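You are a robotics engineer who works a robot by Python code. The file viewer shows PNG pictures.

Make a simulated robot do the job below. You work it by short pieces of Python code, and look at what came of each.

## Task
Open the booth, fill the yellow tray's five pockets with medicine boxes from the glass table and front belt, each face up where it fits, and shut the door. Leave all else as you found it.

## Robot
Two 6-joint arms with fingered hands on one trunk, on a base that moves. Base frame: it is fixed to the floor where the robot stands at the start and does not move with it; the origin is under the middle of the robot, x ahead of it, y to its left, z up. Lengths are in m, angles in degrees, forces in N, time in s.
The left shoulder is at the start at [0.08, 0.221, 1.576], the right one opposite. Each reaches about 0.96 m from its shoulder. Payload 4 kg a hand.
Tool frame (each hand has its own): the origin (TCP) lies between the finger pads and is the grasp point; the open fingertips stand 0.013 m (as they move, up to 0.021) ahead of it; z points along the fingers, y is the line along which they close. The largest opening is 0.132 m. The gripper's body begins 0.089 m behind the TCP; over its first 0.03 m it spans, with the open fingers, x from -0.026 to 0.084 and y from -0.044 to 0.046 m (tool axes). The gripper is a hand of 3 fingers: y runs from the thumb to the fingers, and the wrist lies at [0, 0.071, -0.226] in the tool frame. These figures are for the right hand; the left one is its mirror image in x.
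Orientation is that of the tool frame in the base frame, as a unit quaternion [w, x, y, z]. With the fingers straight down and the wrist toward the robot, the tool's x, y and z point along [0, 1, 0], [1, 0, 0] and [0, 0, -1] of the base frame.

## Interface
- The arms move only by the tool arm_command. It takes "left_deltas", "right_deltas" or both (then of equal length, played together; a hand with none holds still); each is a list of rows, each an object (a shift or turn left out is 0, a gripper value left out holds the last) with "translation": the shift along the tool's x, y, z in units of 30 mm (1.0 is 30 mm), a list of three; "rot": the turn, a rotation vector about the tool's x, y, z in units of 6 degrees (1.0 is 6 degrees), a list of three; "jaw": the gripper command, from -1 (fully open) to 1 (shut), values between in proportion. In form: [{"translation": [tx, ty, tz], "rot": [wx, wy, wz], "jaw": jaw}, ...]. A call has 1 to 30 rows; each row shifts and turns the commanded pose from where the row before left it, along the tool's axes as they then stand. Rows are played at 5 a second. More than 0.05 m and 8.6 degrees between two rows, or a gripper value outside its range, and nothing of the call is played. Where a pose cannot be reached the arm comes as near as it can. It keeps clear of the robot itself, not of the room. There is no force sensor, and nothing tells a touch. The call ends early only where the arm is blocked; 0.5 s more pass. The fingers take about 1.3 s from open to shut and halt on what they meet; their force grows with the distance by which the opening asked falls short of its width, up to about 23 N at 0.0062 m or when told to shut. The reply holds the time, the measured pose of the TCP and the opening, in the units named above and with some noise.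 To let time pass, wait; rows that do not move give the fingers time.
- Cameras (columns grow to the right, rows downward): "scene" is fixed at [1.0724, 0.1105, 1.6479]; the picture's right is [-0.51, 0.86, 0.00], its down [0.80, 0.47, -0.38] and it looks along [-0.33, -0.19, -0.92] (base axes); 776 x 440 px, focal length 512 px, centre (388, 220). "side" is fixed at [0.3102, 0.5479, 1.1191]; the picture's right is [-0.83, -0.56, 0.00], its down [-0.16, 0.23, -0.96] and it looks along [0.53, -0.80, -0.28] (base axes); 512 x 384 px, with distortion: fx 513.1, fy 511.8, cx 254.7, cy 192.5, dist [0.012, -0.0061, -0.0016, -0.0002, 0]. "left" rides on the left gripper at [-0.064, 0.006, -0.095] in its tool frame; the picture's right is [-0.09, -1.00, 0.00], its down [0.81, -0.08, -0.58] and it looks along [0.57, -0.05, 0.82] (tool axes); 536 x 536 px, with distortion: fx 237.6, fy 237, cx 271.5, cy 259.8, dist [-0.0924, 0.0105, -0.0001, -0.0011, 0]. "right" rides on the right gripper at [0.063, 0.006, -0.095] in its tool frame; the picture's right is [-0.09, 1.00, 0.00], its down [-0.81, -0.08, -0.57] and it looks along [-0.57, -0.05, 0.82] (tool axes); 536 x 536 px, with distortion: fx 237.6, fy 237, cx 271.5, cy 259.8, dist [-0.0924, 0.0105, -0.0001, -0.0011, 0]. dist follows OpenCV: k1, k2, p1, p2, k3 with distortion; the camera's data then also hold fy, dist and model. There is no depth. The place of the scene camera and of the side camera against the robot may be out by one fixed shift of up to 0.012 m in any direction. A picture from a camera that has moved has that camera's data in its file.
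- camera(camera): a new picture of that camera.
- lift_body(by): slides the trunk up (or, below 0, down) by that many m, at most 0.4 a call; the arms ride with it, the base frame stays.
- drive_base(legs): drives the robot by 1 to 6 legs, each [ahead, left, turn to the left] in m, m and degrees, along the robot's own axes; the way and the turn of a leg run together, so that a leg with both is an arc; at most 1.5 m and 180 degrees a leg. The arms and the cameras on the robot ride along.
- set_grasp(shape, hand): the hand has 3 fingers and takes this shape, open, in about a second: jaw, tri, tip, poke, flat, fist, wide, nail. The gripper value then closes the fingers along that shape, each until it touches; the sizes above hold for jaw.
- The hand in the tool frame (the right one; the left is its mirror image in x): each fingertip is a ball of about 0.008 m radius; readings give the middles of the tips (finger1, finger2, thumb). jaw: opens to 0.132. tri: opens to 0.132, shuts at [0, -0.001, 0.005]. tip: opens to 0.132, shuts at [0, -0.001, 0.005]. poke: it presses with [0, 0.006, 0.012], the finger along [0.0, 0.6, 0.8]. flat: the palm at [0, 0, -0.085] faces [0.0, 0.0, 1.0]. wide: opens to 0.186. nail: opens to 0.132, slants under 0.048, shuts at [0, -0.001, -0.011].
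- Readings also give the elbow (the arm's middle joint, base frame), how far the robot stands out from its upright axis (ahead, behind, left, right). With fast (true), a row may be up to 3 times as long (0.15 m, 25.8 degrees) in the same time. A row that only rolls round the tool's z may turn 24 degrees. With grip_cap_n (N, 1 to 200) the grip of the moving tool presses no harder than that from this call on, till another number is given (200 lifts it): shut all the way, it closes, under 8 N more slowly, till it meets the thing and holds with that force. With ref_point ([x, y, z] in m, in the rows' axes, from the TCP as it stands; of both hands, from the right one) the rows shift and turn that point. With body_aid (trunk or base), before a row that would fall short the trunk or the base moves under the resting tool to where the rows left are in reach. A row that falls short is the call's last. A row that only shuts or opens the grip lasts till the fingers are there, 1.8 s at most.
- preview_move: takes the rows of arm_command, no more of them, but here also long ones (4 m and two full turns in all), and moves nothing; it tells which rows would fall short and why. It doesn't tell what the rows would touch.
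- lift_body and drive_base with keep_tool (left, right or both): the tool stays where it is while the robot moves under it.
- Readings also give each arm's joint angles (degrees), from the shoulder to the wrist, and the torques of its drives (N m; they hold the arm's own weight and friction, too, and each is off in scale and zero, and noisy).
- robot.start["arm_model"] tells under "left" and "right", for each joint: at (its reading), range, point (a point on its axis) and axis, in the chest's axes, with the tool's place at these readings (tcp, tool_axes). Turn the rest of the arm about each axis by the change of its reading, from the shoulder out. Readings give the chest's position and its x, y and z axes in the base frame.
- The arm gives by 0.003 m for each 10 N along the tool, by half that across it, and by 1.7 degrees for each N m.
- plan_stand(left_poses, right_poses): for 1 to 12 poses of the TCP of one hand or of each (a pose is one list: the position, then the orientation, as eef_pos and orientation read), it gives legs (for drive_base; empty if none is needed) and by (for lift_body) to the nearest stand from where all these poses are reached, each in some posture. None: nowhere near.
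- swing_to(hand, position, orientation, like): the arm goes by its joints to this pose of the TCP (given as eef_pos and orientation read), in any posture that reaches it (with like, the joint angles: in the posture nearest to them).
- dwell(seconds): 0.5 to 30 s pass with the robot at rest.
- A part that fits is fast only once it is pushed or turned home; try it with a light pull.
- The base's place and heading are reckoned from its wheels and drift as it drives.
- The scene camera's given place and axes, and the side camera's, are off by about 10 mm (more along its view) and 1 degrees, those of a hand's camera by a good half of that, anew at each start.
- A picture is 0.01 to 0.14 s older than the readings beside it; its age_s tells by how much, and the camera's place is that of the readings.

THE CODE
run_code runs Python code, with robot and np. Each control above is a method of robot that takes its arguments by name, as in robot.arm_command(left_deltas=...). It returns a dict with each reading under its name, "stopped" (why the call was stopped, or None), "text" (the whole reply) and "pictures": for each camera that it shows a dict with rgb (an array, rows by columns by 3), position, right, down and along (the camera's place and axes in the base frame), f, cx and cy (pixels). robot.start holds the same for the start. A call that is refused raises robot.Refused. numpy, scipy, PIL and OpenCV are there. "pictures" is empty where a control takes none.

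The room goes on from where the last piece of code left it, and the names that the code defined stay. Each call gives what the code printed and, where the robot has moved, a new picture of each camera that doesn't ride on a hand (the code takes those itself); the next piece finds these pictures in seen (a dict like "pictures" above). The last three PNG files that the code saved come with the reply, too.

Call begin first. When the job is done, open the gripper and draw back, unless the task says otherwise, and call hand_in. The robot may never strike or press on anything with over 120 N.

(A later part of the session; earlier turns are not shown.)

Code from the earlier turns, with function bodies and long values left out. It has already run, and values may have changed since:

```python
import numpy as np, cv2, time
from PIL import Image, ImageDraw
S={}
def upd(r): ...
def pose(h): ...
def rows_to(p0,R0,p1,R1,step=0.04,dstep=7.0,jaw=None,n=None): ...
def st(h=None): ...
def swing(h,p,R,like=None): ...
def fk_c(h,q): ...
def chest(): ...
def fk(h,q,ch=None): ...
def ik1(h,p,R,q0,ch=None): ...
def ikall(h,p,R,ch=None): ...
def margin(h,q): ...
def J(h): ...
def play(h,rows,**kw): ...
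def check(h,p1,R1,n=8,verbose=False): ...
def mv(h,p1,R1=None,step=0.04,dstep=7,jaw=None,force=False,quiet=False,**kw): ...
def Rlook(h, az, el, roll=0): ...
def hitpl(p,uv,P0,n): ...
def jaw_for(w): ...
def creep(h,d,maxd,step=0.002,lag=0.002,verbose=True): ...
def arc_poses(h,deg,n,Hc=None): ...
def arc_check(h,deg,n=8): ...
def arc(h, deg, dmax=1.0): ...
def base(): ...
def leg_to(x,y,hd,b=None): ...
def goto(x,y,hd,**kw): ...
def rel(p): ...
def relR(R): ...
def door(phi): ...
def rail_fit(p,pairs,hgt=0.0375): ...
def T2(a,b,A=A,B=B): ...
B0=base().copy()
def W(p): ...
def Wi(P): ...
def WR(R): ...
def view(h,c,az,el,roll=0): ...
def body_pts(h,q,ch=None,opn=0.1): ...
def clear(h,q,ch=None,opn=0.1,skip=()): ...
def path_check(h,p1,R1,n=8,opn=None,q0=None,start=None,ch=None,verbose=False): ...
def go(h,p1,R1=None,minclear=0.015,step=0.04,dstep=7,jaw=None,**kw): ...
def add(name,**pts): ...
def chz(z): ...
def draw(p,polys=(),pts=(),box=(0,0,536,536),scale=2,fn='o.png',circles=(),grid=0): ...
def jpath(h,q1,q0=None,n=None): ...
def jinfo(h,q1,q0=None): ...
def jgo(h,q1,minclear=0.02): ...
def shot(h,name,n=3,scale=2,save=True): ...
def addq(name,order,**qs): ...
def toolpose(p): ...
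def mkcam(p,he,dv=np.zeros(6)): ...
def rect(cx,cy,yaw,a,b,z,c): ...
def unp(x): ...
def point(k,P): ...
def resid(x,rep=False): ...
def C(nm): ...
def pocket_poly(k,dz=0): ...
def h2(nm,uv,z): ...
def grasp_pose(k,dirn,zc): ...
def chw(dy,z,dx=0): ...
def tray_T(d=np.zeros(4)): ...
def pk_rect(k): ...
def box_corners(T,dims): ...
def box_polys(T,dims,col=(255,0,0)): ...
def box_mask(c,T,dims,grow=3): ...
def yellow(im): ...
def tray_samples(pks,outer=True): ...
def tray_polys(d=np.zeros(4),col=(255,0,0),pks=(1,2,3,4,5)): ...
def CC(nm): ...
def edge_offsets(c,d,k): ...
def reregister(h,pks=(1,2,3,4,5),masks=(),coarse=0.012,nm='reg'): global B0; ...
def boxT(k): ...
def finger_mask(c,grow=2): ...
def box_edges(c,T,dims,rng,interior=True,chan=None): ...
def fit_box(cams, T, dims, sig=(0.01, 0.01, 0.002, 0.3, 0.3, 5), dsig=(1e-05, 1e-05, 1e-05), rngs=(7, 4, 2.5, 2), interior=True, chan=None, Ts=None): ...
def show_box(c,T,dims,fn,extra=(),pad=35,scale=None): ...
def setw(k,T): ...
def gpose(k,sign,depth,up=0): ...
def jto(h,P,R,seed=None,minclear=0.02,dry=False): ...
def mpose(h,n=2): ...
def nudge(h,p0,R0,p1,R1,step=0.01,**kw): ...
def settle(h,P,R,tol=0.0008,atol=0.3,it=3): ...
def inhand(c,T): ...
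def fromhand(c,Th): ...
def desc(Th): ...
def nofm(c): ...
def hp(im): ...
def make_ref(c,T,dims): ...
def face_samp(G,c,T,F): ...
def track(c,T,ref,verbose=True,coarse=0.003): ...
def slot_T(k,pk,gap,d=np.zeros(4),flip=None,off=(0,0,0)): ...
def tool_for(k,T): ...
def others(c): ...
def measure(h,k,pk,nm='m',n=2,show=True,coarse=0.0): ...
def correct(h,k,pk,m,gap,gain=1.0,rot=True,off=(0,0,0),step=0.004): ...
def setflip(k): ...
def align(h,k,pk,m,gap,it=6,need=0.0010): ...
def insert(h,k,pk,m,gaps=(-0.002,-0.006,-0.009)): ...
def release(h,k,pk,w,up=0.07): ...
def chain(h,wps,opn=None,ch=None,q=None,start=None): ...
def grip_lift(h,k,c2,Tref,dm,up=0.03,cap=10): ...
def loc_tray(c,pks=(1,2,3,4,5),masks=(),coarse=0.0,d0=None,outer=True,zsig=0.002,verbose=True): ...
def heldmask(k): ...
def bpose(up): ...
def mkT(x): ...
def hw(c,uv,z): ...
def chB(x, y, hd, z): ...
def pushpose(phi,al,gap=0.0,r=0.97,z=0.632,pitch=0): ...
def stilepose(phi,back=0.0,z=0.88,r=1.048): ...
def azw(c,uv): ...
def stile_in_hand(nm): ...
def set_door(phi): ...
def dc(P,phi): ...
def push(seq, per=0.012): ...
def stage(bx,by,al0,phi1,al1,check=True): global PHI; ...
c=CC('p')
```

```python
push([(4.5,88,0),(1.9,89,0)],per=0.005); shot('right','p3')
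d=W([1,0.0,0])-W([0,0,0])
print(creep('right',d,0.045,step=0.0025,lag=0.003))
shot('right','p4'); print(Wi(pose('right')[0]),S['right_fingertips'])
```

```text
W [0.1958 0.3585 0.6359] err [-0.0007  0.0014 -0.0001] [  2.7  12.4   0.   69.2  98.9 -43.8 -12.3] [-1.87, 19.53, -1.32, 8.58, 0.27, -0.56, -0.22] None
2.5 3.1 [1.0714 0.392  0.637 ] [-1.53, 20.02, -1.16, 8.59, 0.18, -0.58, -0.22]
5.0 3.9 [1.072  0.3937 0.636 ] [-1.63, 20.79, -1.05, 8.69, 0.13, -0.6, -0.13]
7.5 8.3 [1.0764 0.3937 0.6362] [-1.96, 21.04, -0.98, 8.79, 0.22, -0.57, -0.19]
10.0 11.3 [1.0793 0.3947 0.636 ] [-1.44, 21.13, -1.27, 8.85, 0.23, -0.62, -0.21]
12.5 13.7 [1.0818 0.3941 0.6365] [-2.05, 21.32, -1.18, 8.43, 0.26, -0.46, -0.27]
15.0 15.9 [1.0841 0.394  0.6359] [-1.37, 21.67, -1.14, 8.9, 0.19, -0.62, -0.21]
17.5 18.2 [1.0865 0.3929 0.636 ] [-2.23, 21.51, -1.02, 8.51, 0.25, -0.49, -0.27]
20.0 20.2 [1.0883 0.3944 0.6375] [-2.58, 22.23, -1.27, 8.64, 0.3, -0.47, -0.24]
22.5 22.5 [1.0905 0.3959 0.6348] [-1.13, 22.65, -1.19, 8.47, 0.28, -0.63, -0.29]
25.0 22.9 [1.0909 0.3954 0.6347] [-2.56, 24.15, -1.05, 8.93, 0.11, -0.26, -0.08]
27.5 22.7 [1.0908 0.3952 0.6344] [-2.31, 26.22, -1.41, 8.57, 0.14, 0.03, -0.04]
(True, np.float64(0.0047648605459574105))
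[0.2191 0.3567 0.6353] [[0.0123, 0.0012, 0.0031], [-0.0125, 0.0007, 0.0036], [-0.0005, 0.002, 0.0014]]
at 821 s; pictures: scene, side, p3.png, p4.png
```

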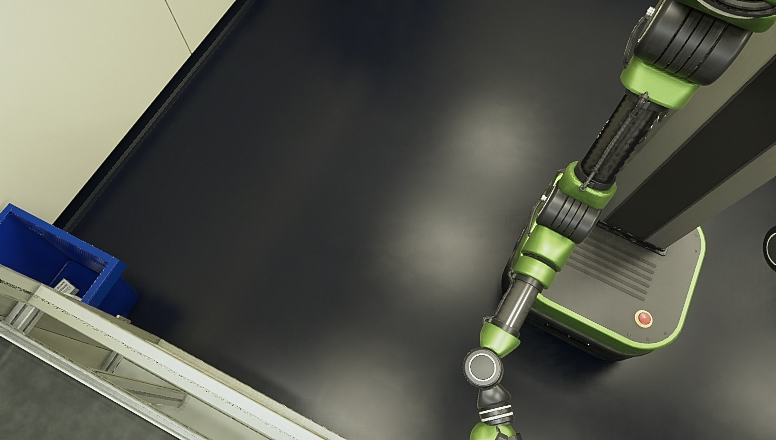

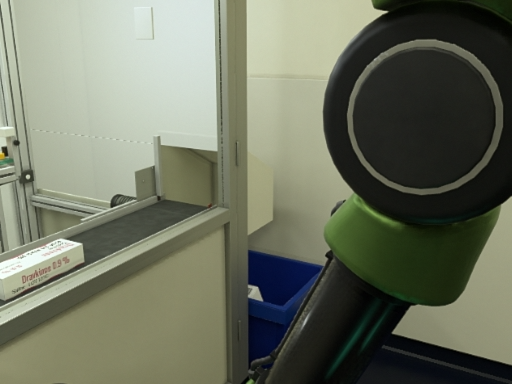

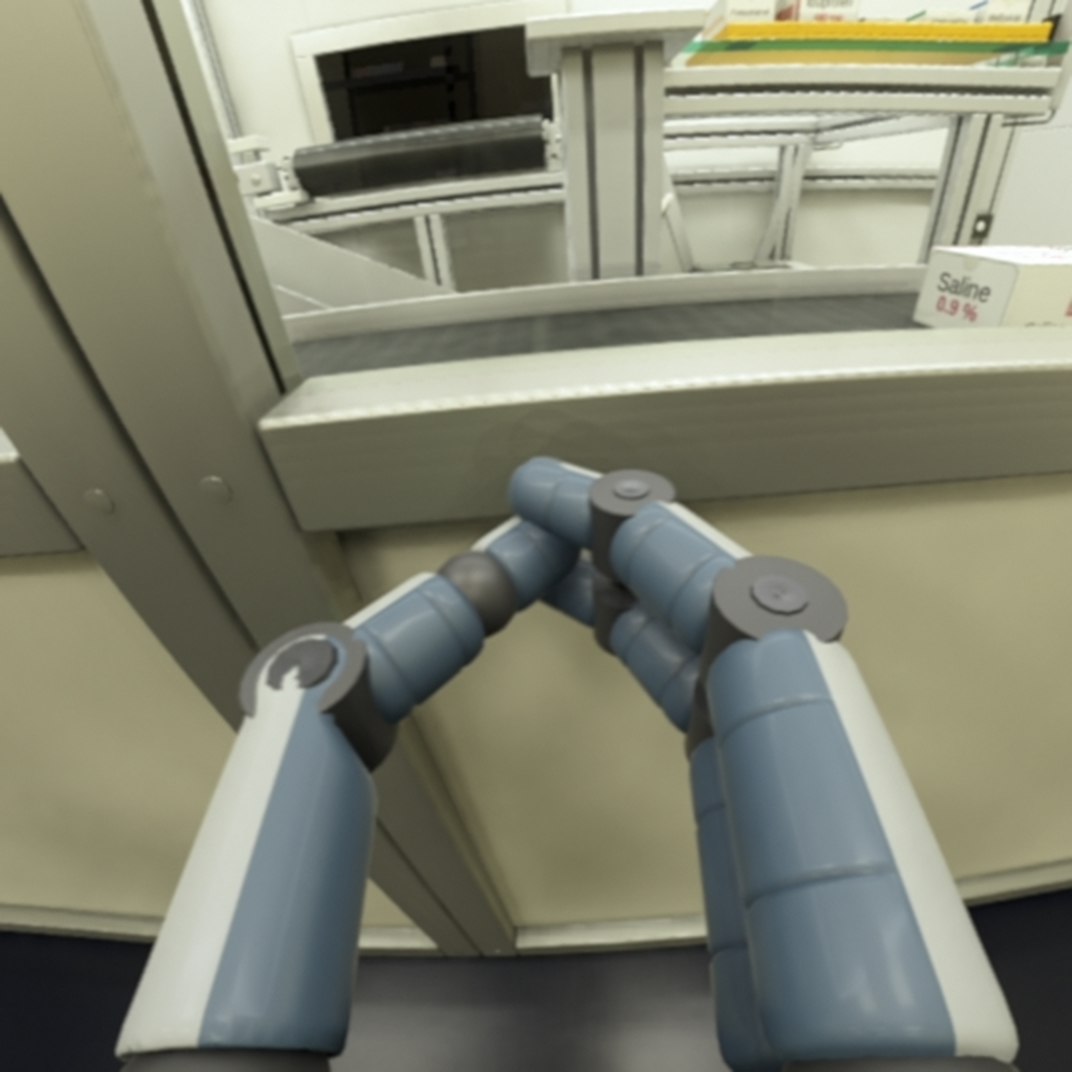

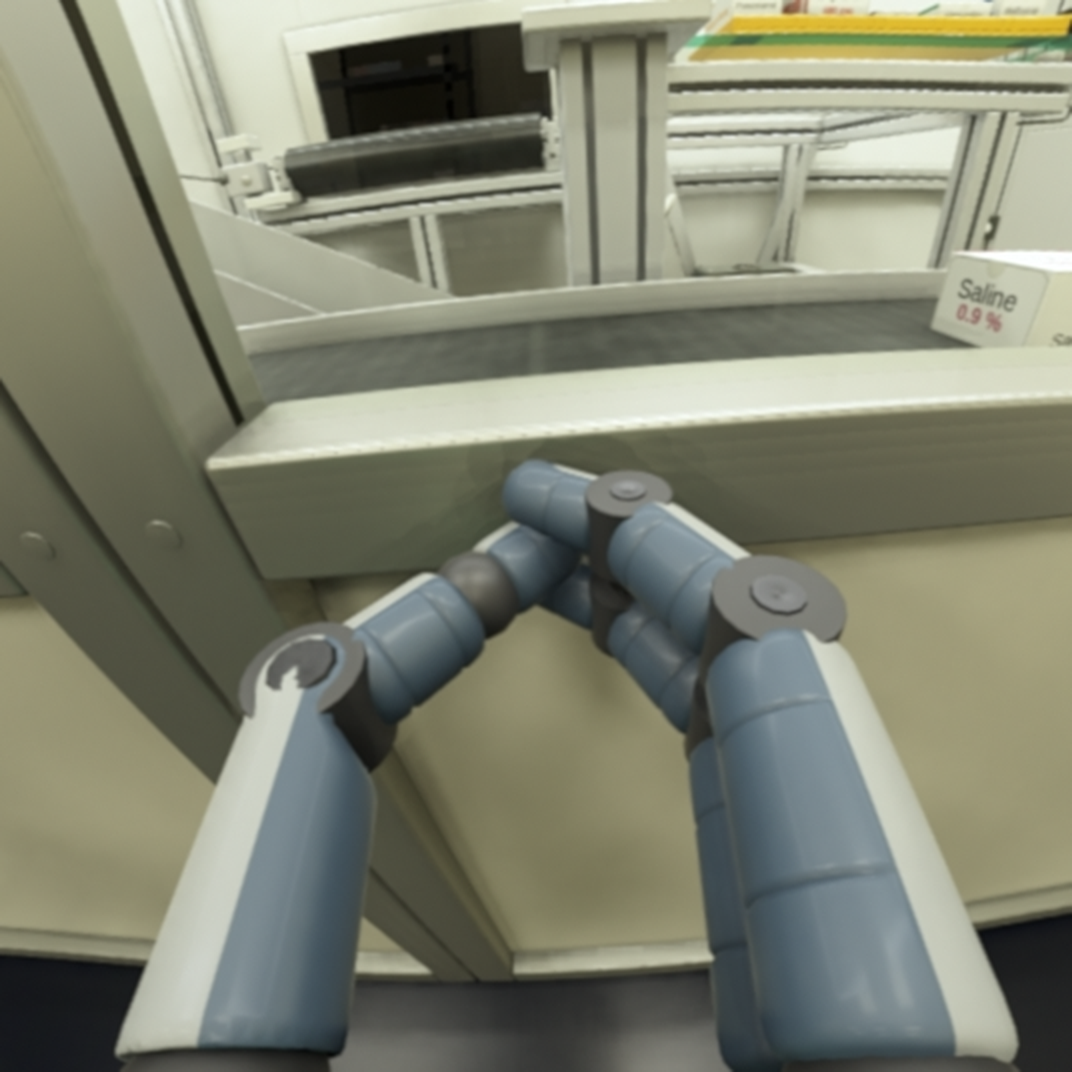

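```python
p,R=pose('right'); go('right',p-d*0.15,R,step=0.025,minclear=0.0)
play('right',[{'jaw':-1}],grip_cap_n=200)
t=W([-0.75,0.35,0]); goto(t[0],t[1],B0[2])
upd(robot.lift_body(by=0.38)); print(Wi(pose('right')[0]),Wi(pose('left')[0]),S['stopped'])
upd(robot.dwell(seconds=3))
shot('right','f0')
a=robot.start['pictures']['scene']['rgb']; b=robot.camera(camera='scene')['pictures']['scene']['rgb']
im=np.vstack([a[230:440,0:400],b[230:440,0:400]]); Image.fromarray(im).resize((1200,1260),Image.BICUBIC).save('cmp.png')
a=robot.start['pictures']['side']['rgb']; b=robot.camera(camera='side')['pictures']['side']['rgb']
Image.fromarray(np.hstack([a,b])).resize((1536,576),Image.BICUBIC).save('cmp2.png')
```

```text
right W [0.0739 0.3575 0.6353] err [0.0047 0.0014 0.    ] ang 0.2 open 0.0 J [3.8, -7.1, 0.0, 91.8, 95.3, -44.4, -7.6] (0.063, 'thumb-ldoor')
base [0.1314, 0.2617, 7.1] None
[-0.1187  0.1763  1.0144] [-0.3239  0.732   1.0677] None
at 839 s; pictures: scene, side, f0.png, cmp.png, cmp2.png
```

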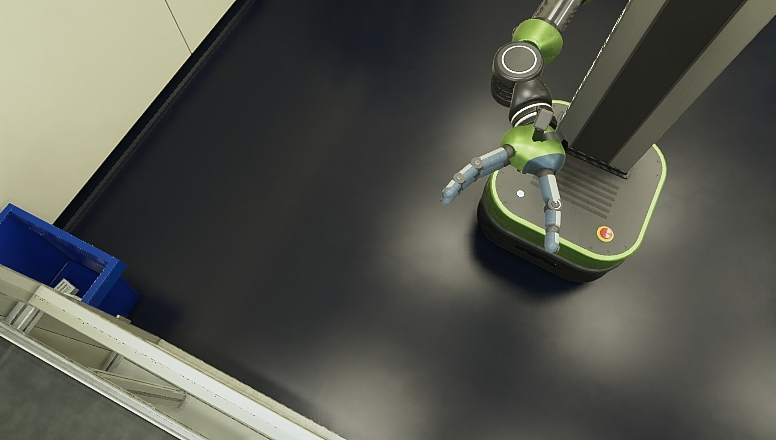

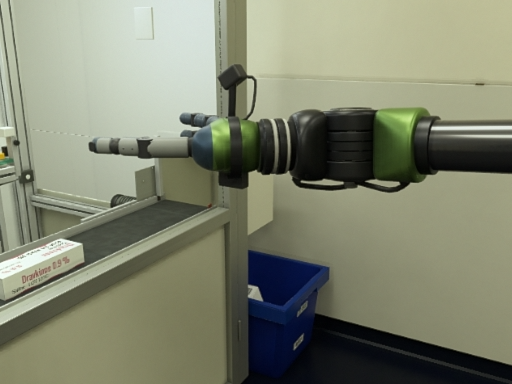

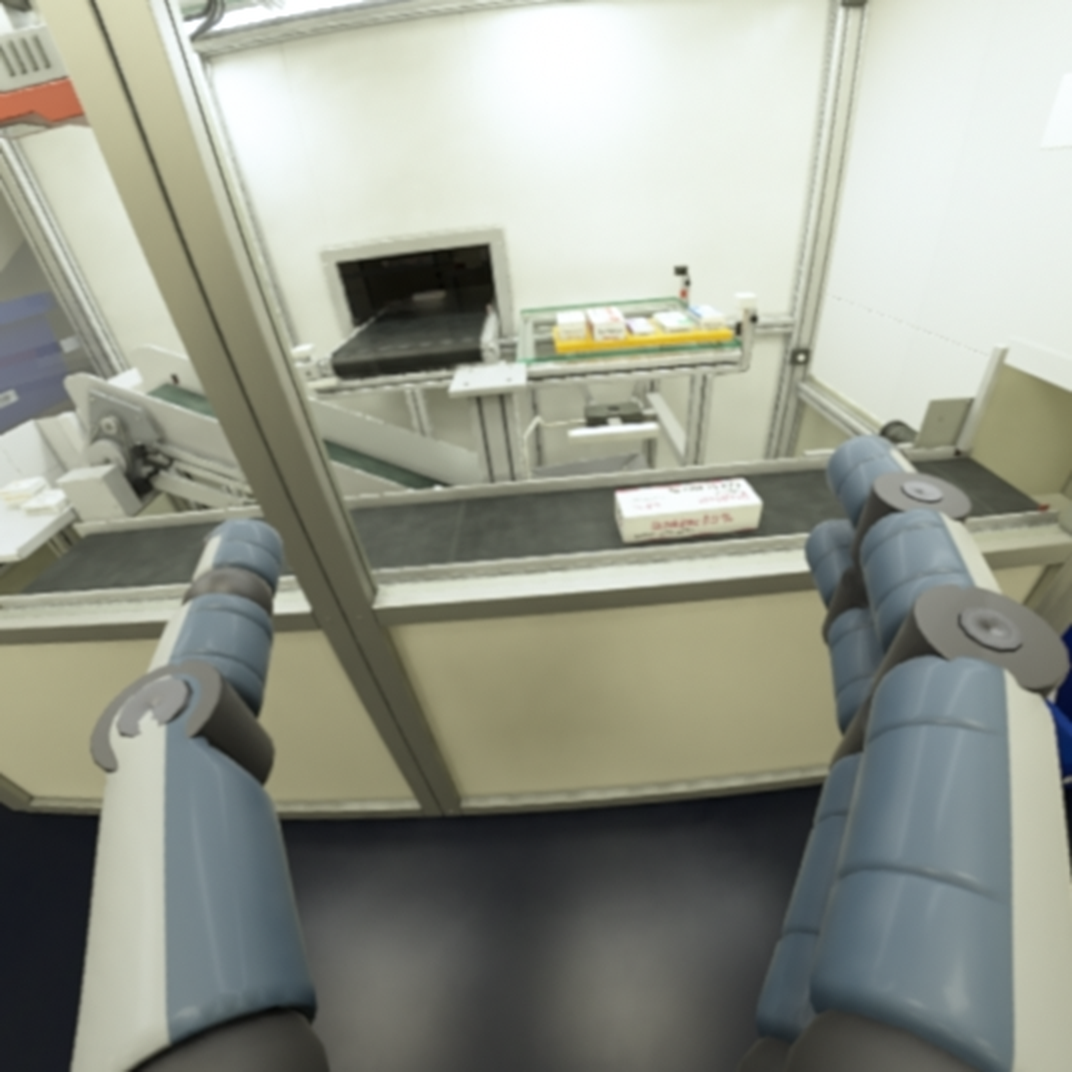

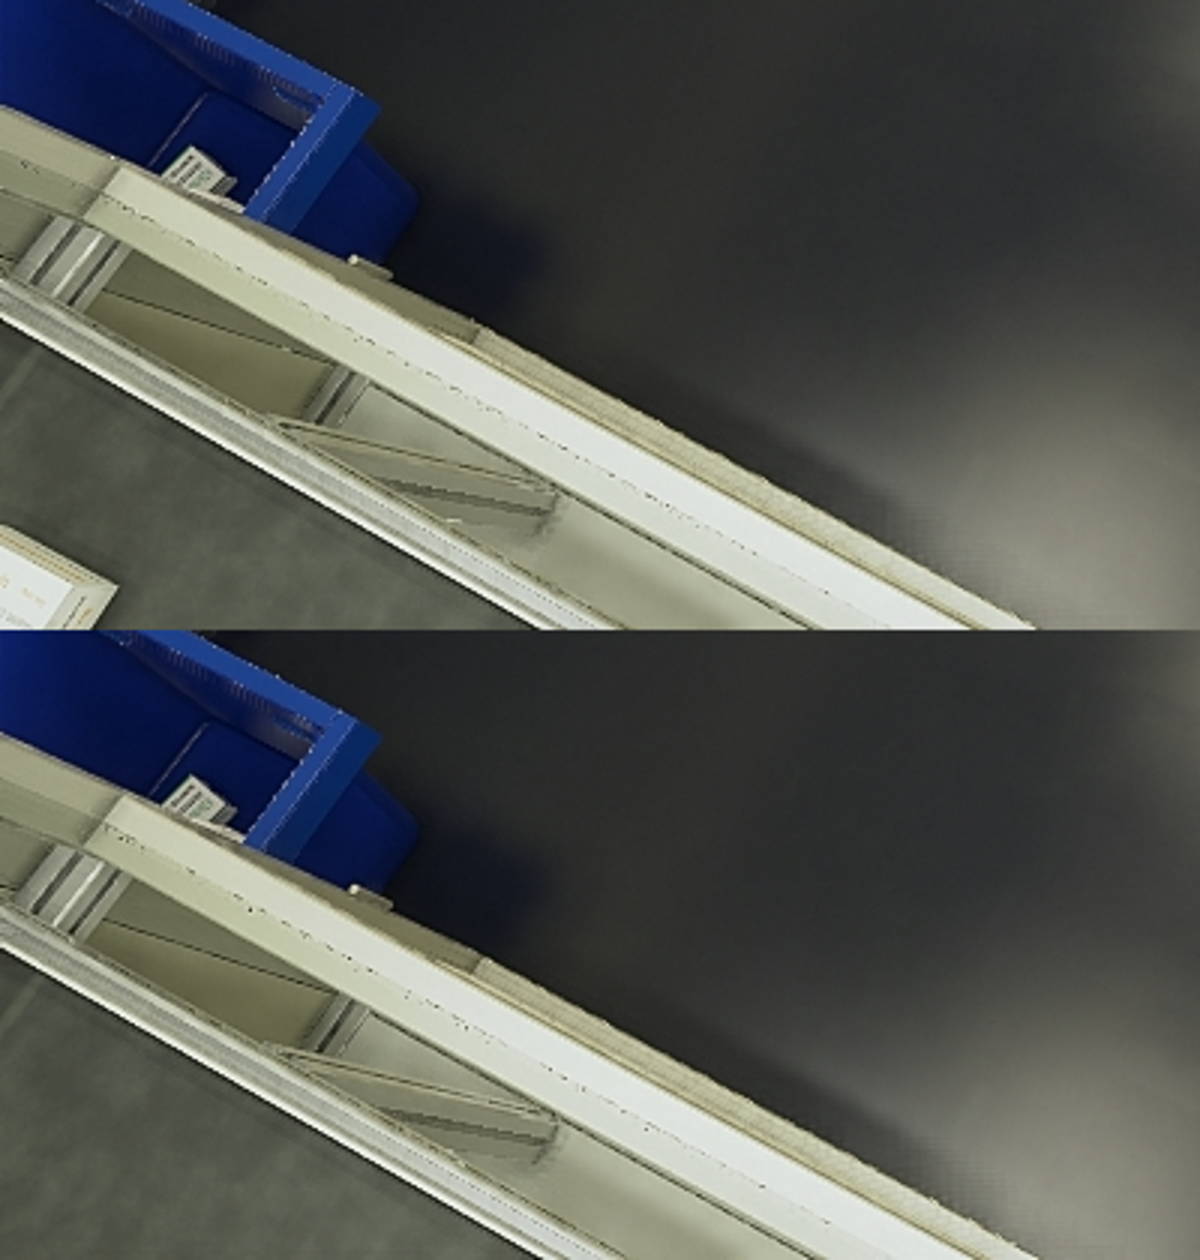

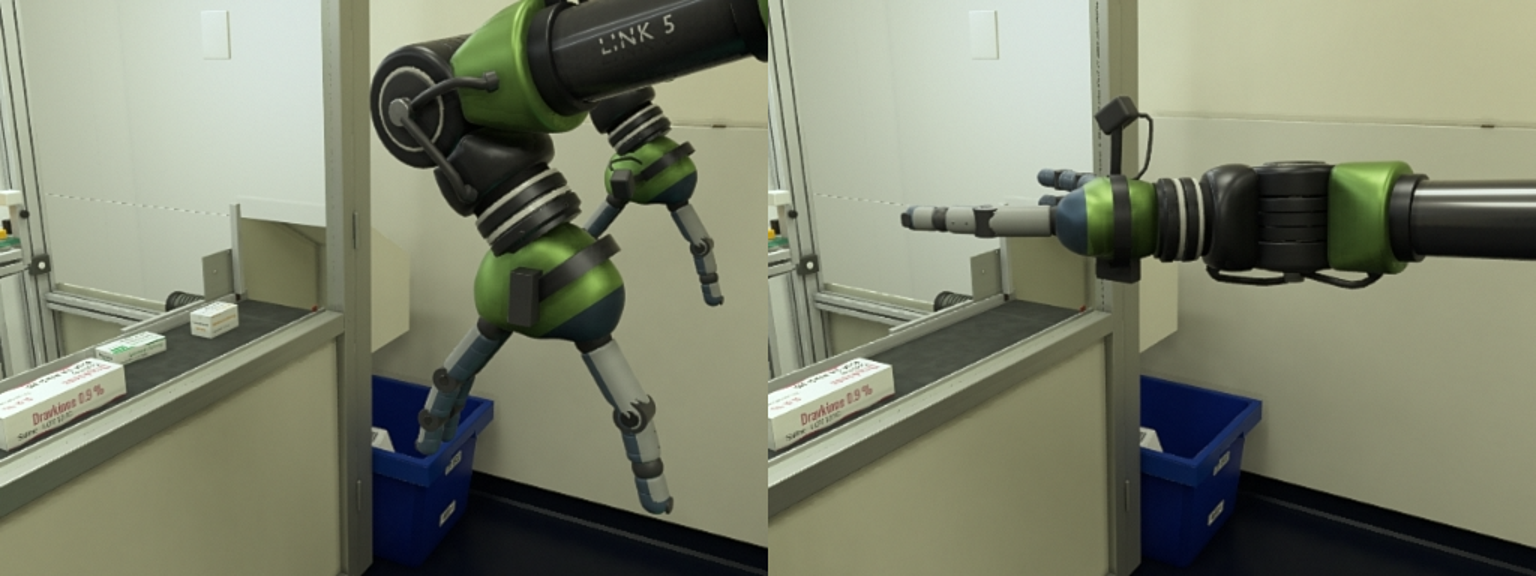

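```python
shot('right','f1',n=4,save=False); c=CC('f1')
draw(c,box=(255,125,390,190),scale=8,fn='z.png')
print(S['left_opening'],S['right_opening'],Wi(pose('left')[0]),Wi(pose('right')[0]),S['stands out'])
```

```text
0.1308 0.1319 [-0.324   0.7321  1.0682] [-0.1187  0.1765  1.015 ] [0.649, 0.29, 0.462, 0.301]
at 841 s; pictures: scene, side, z.png
```

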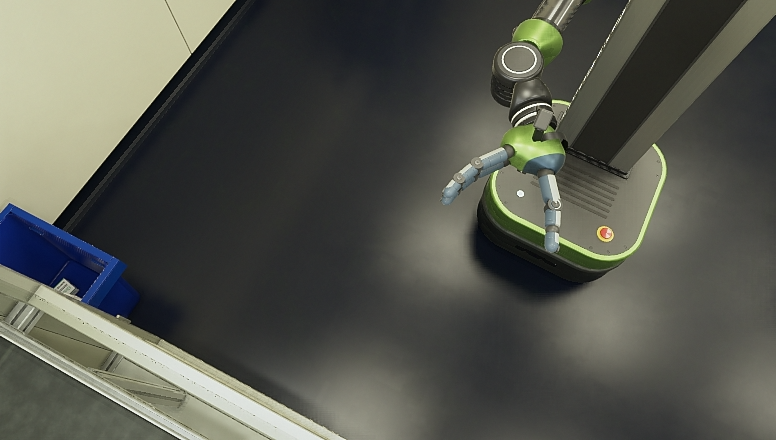

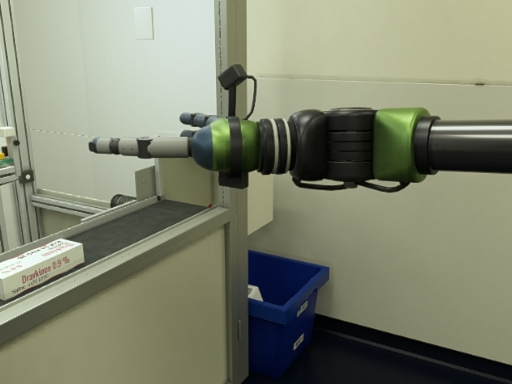

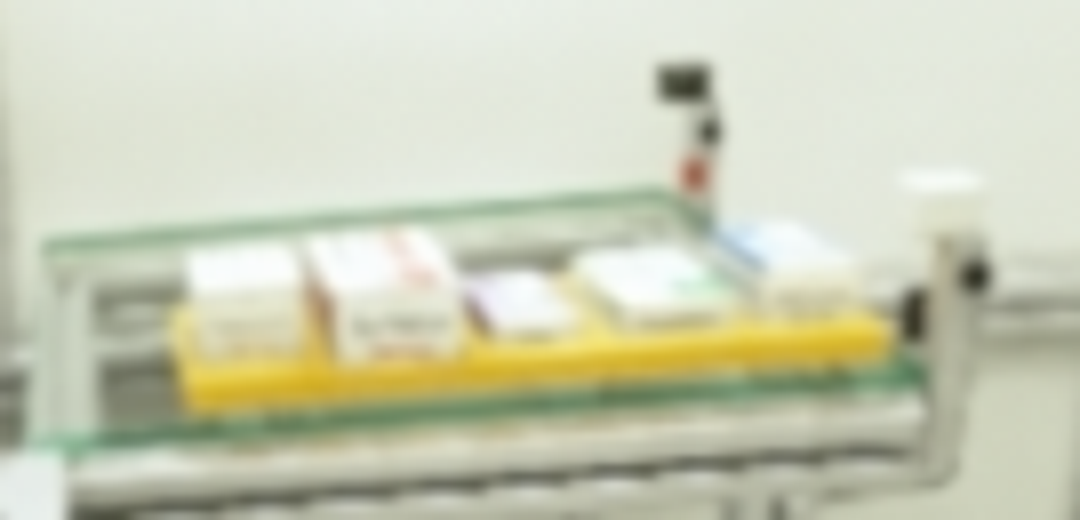

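Request:
hand_in()

```text
Handed in.
```

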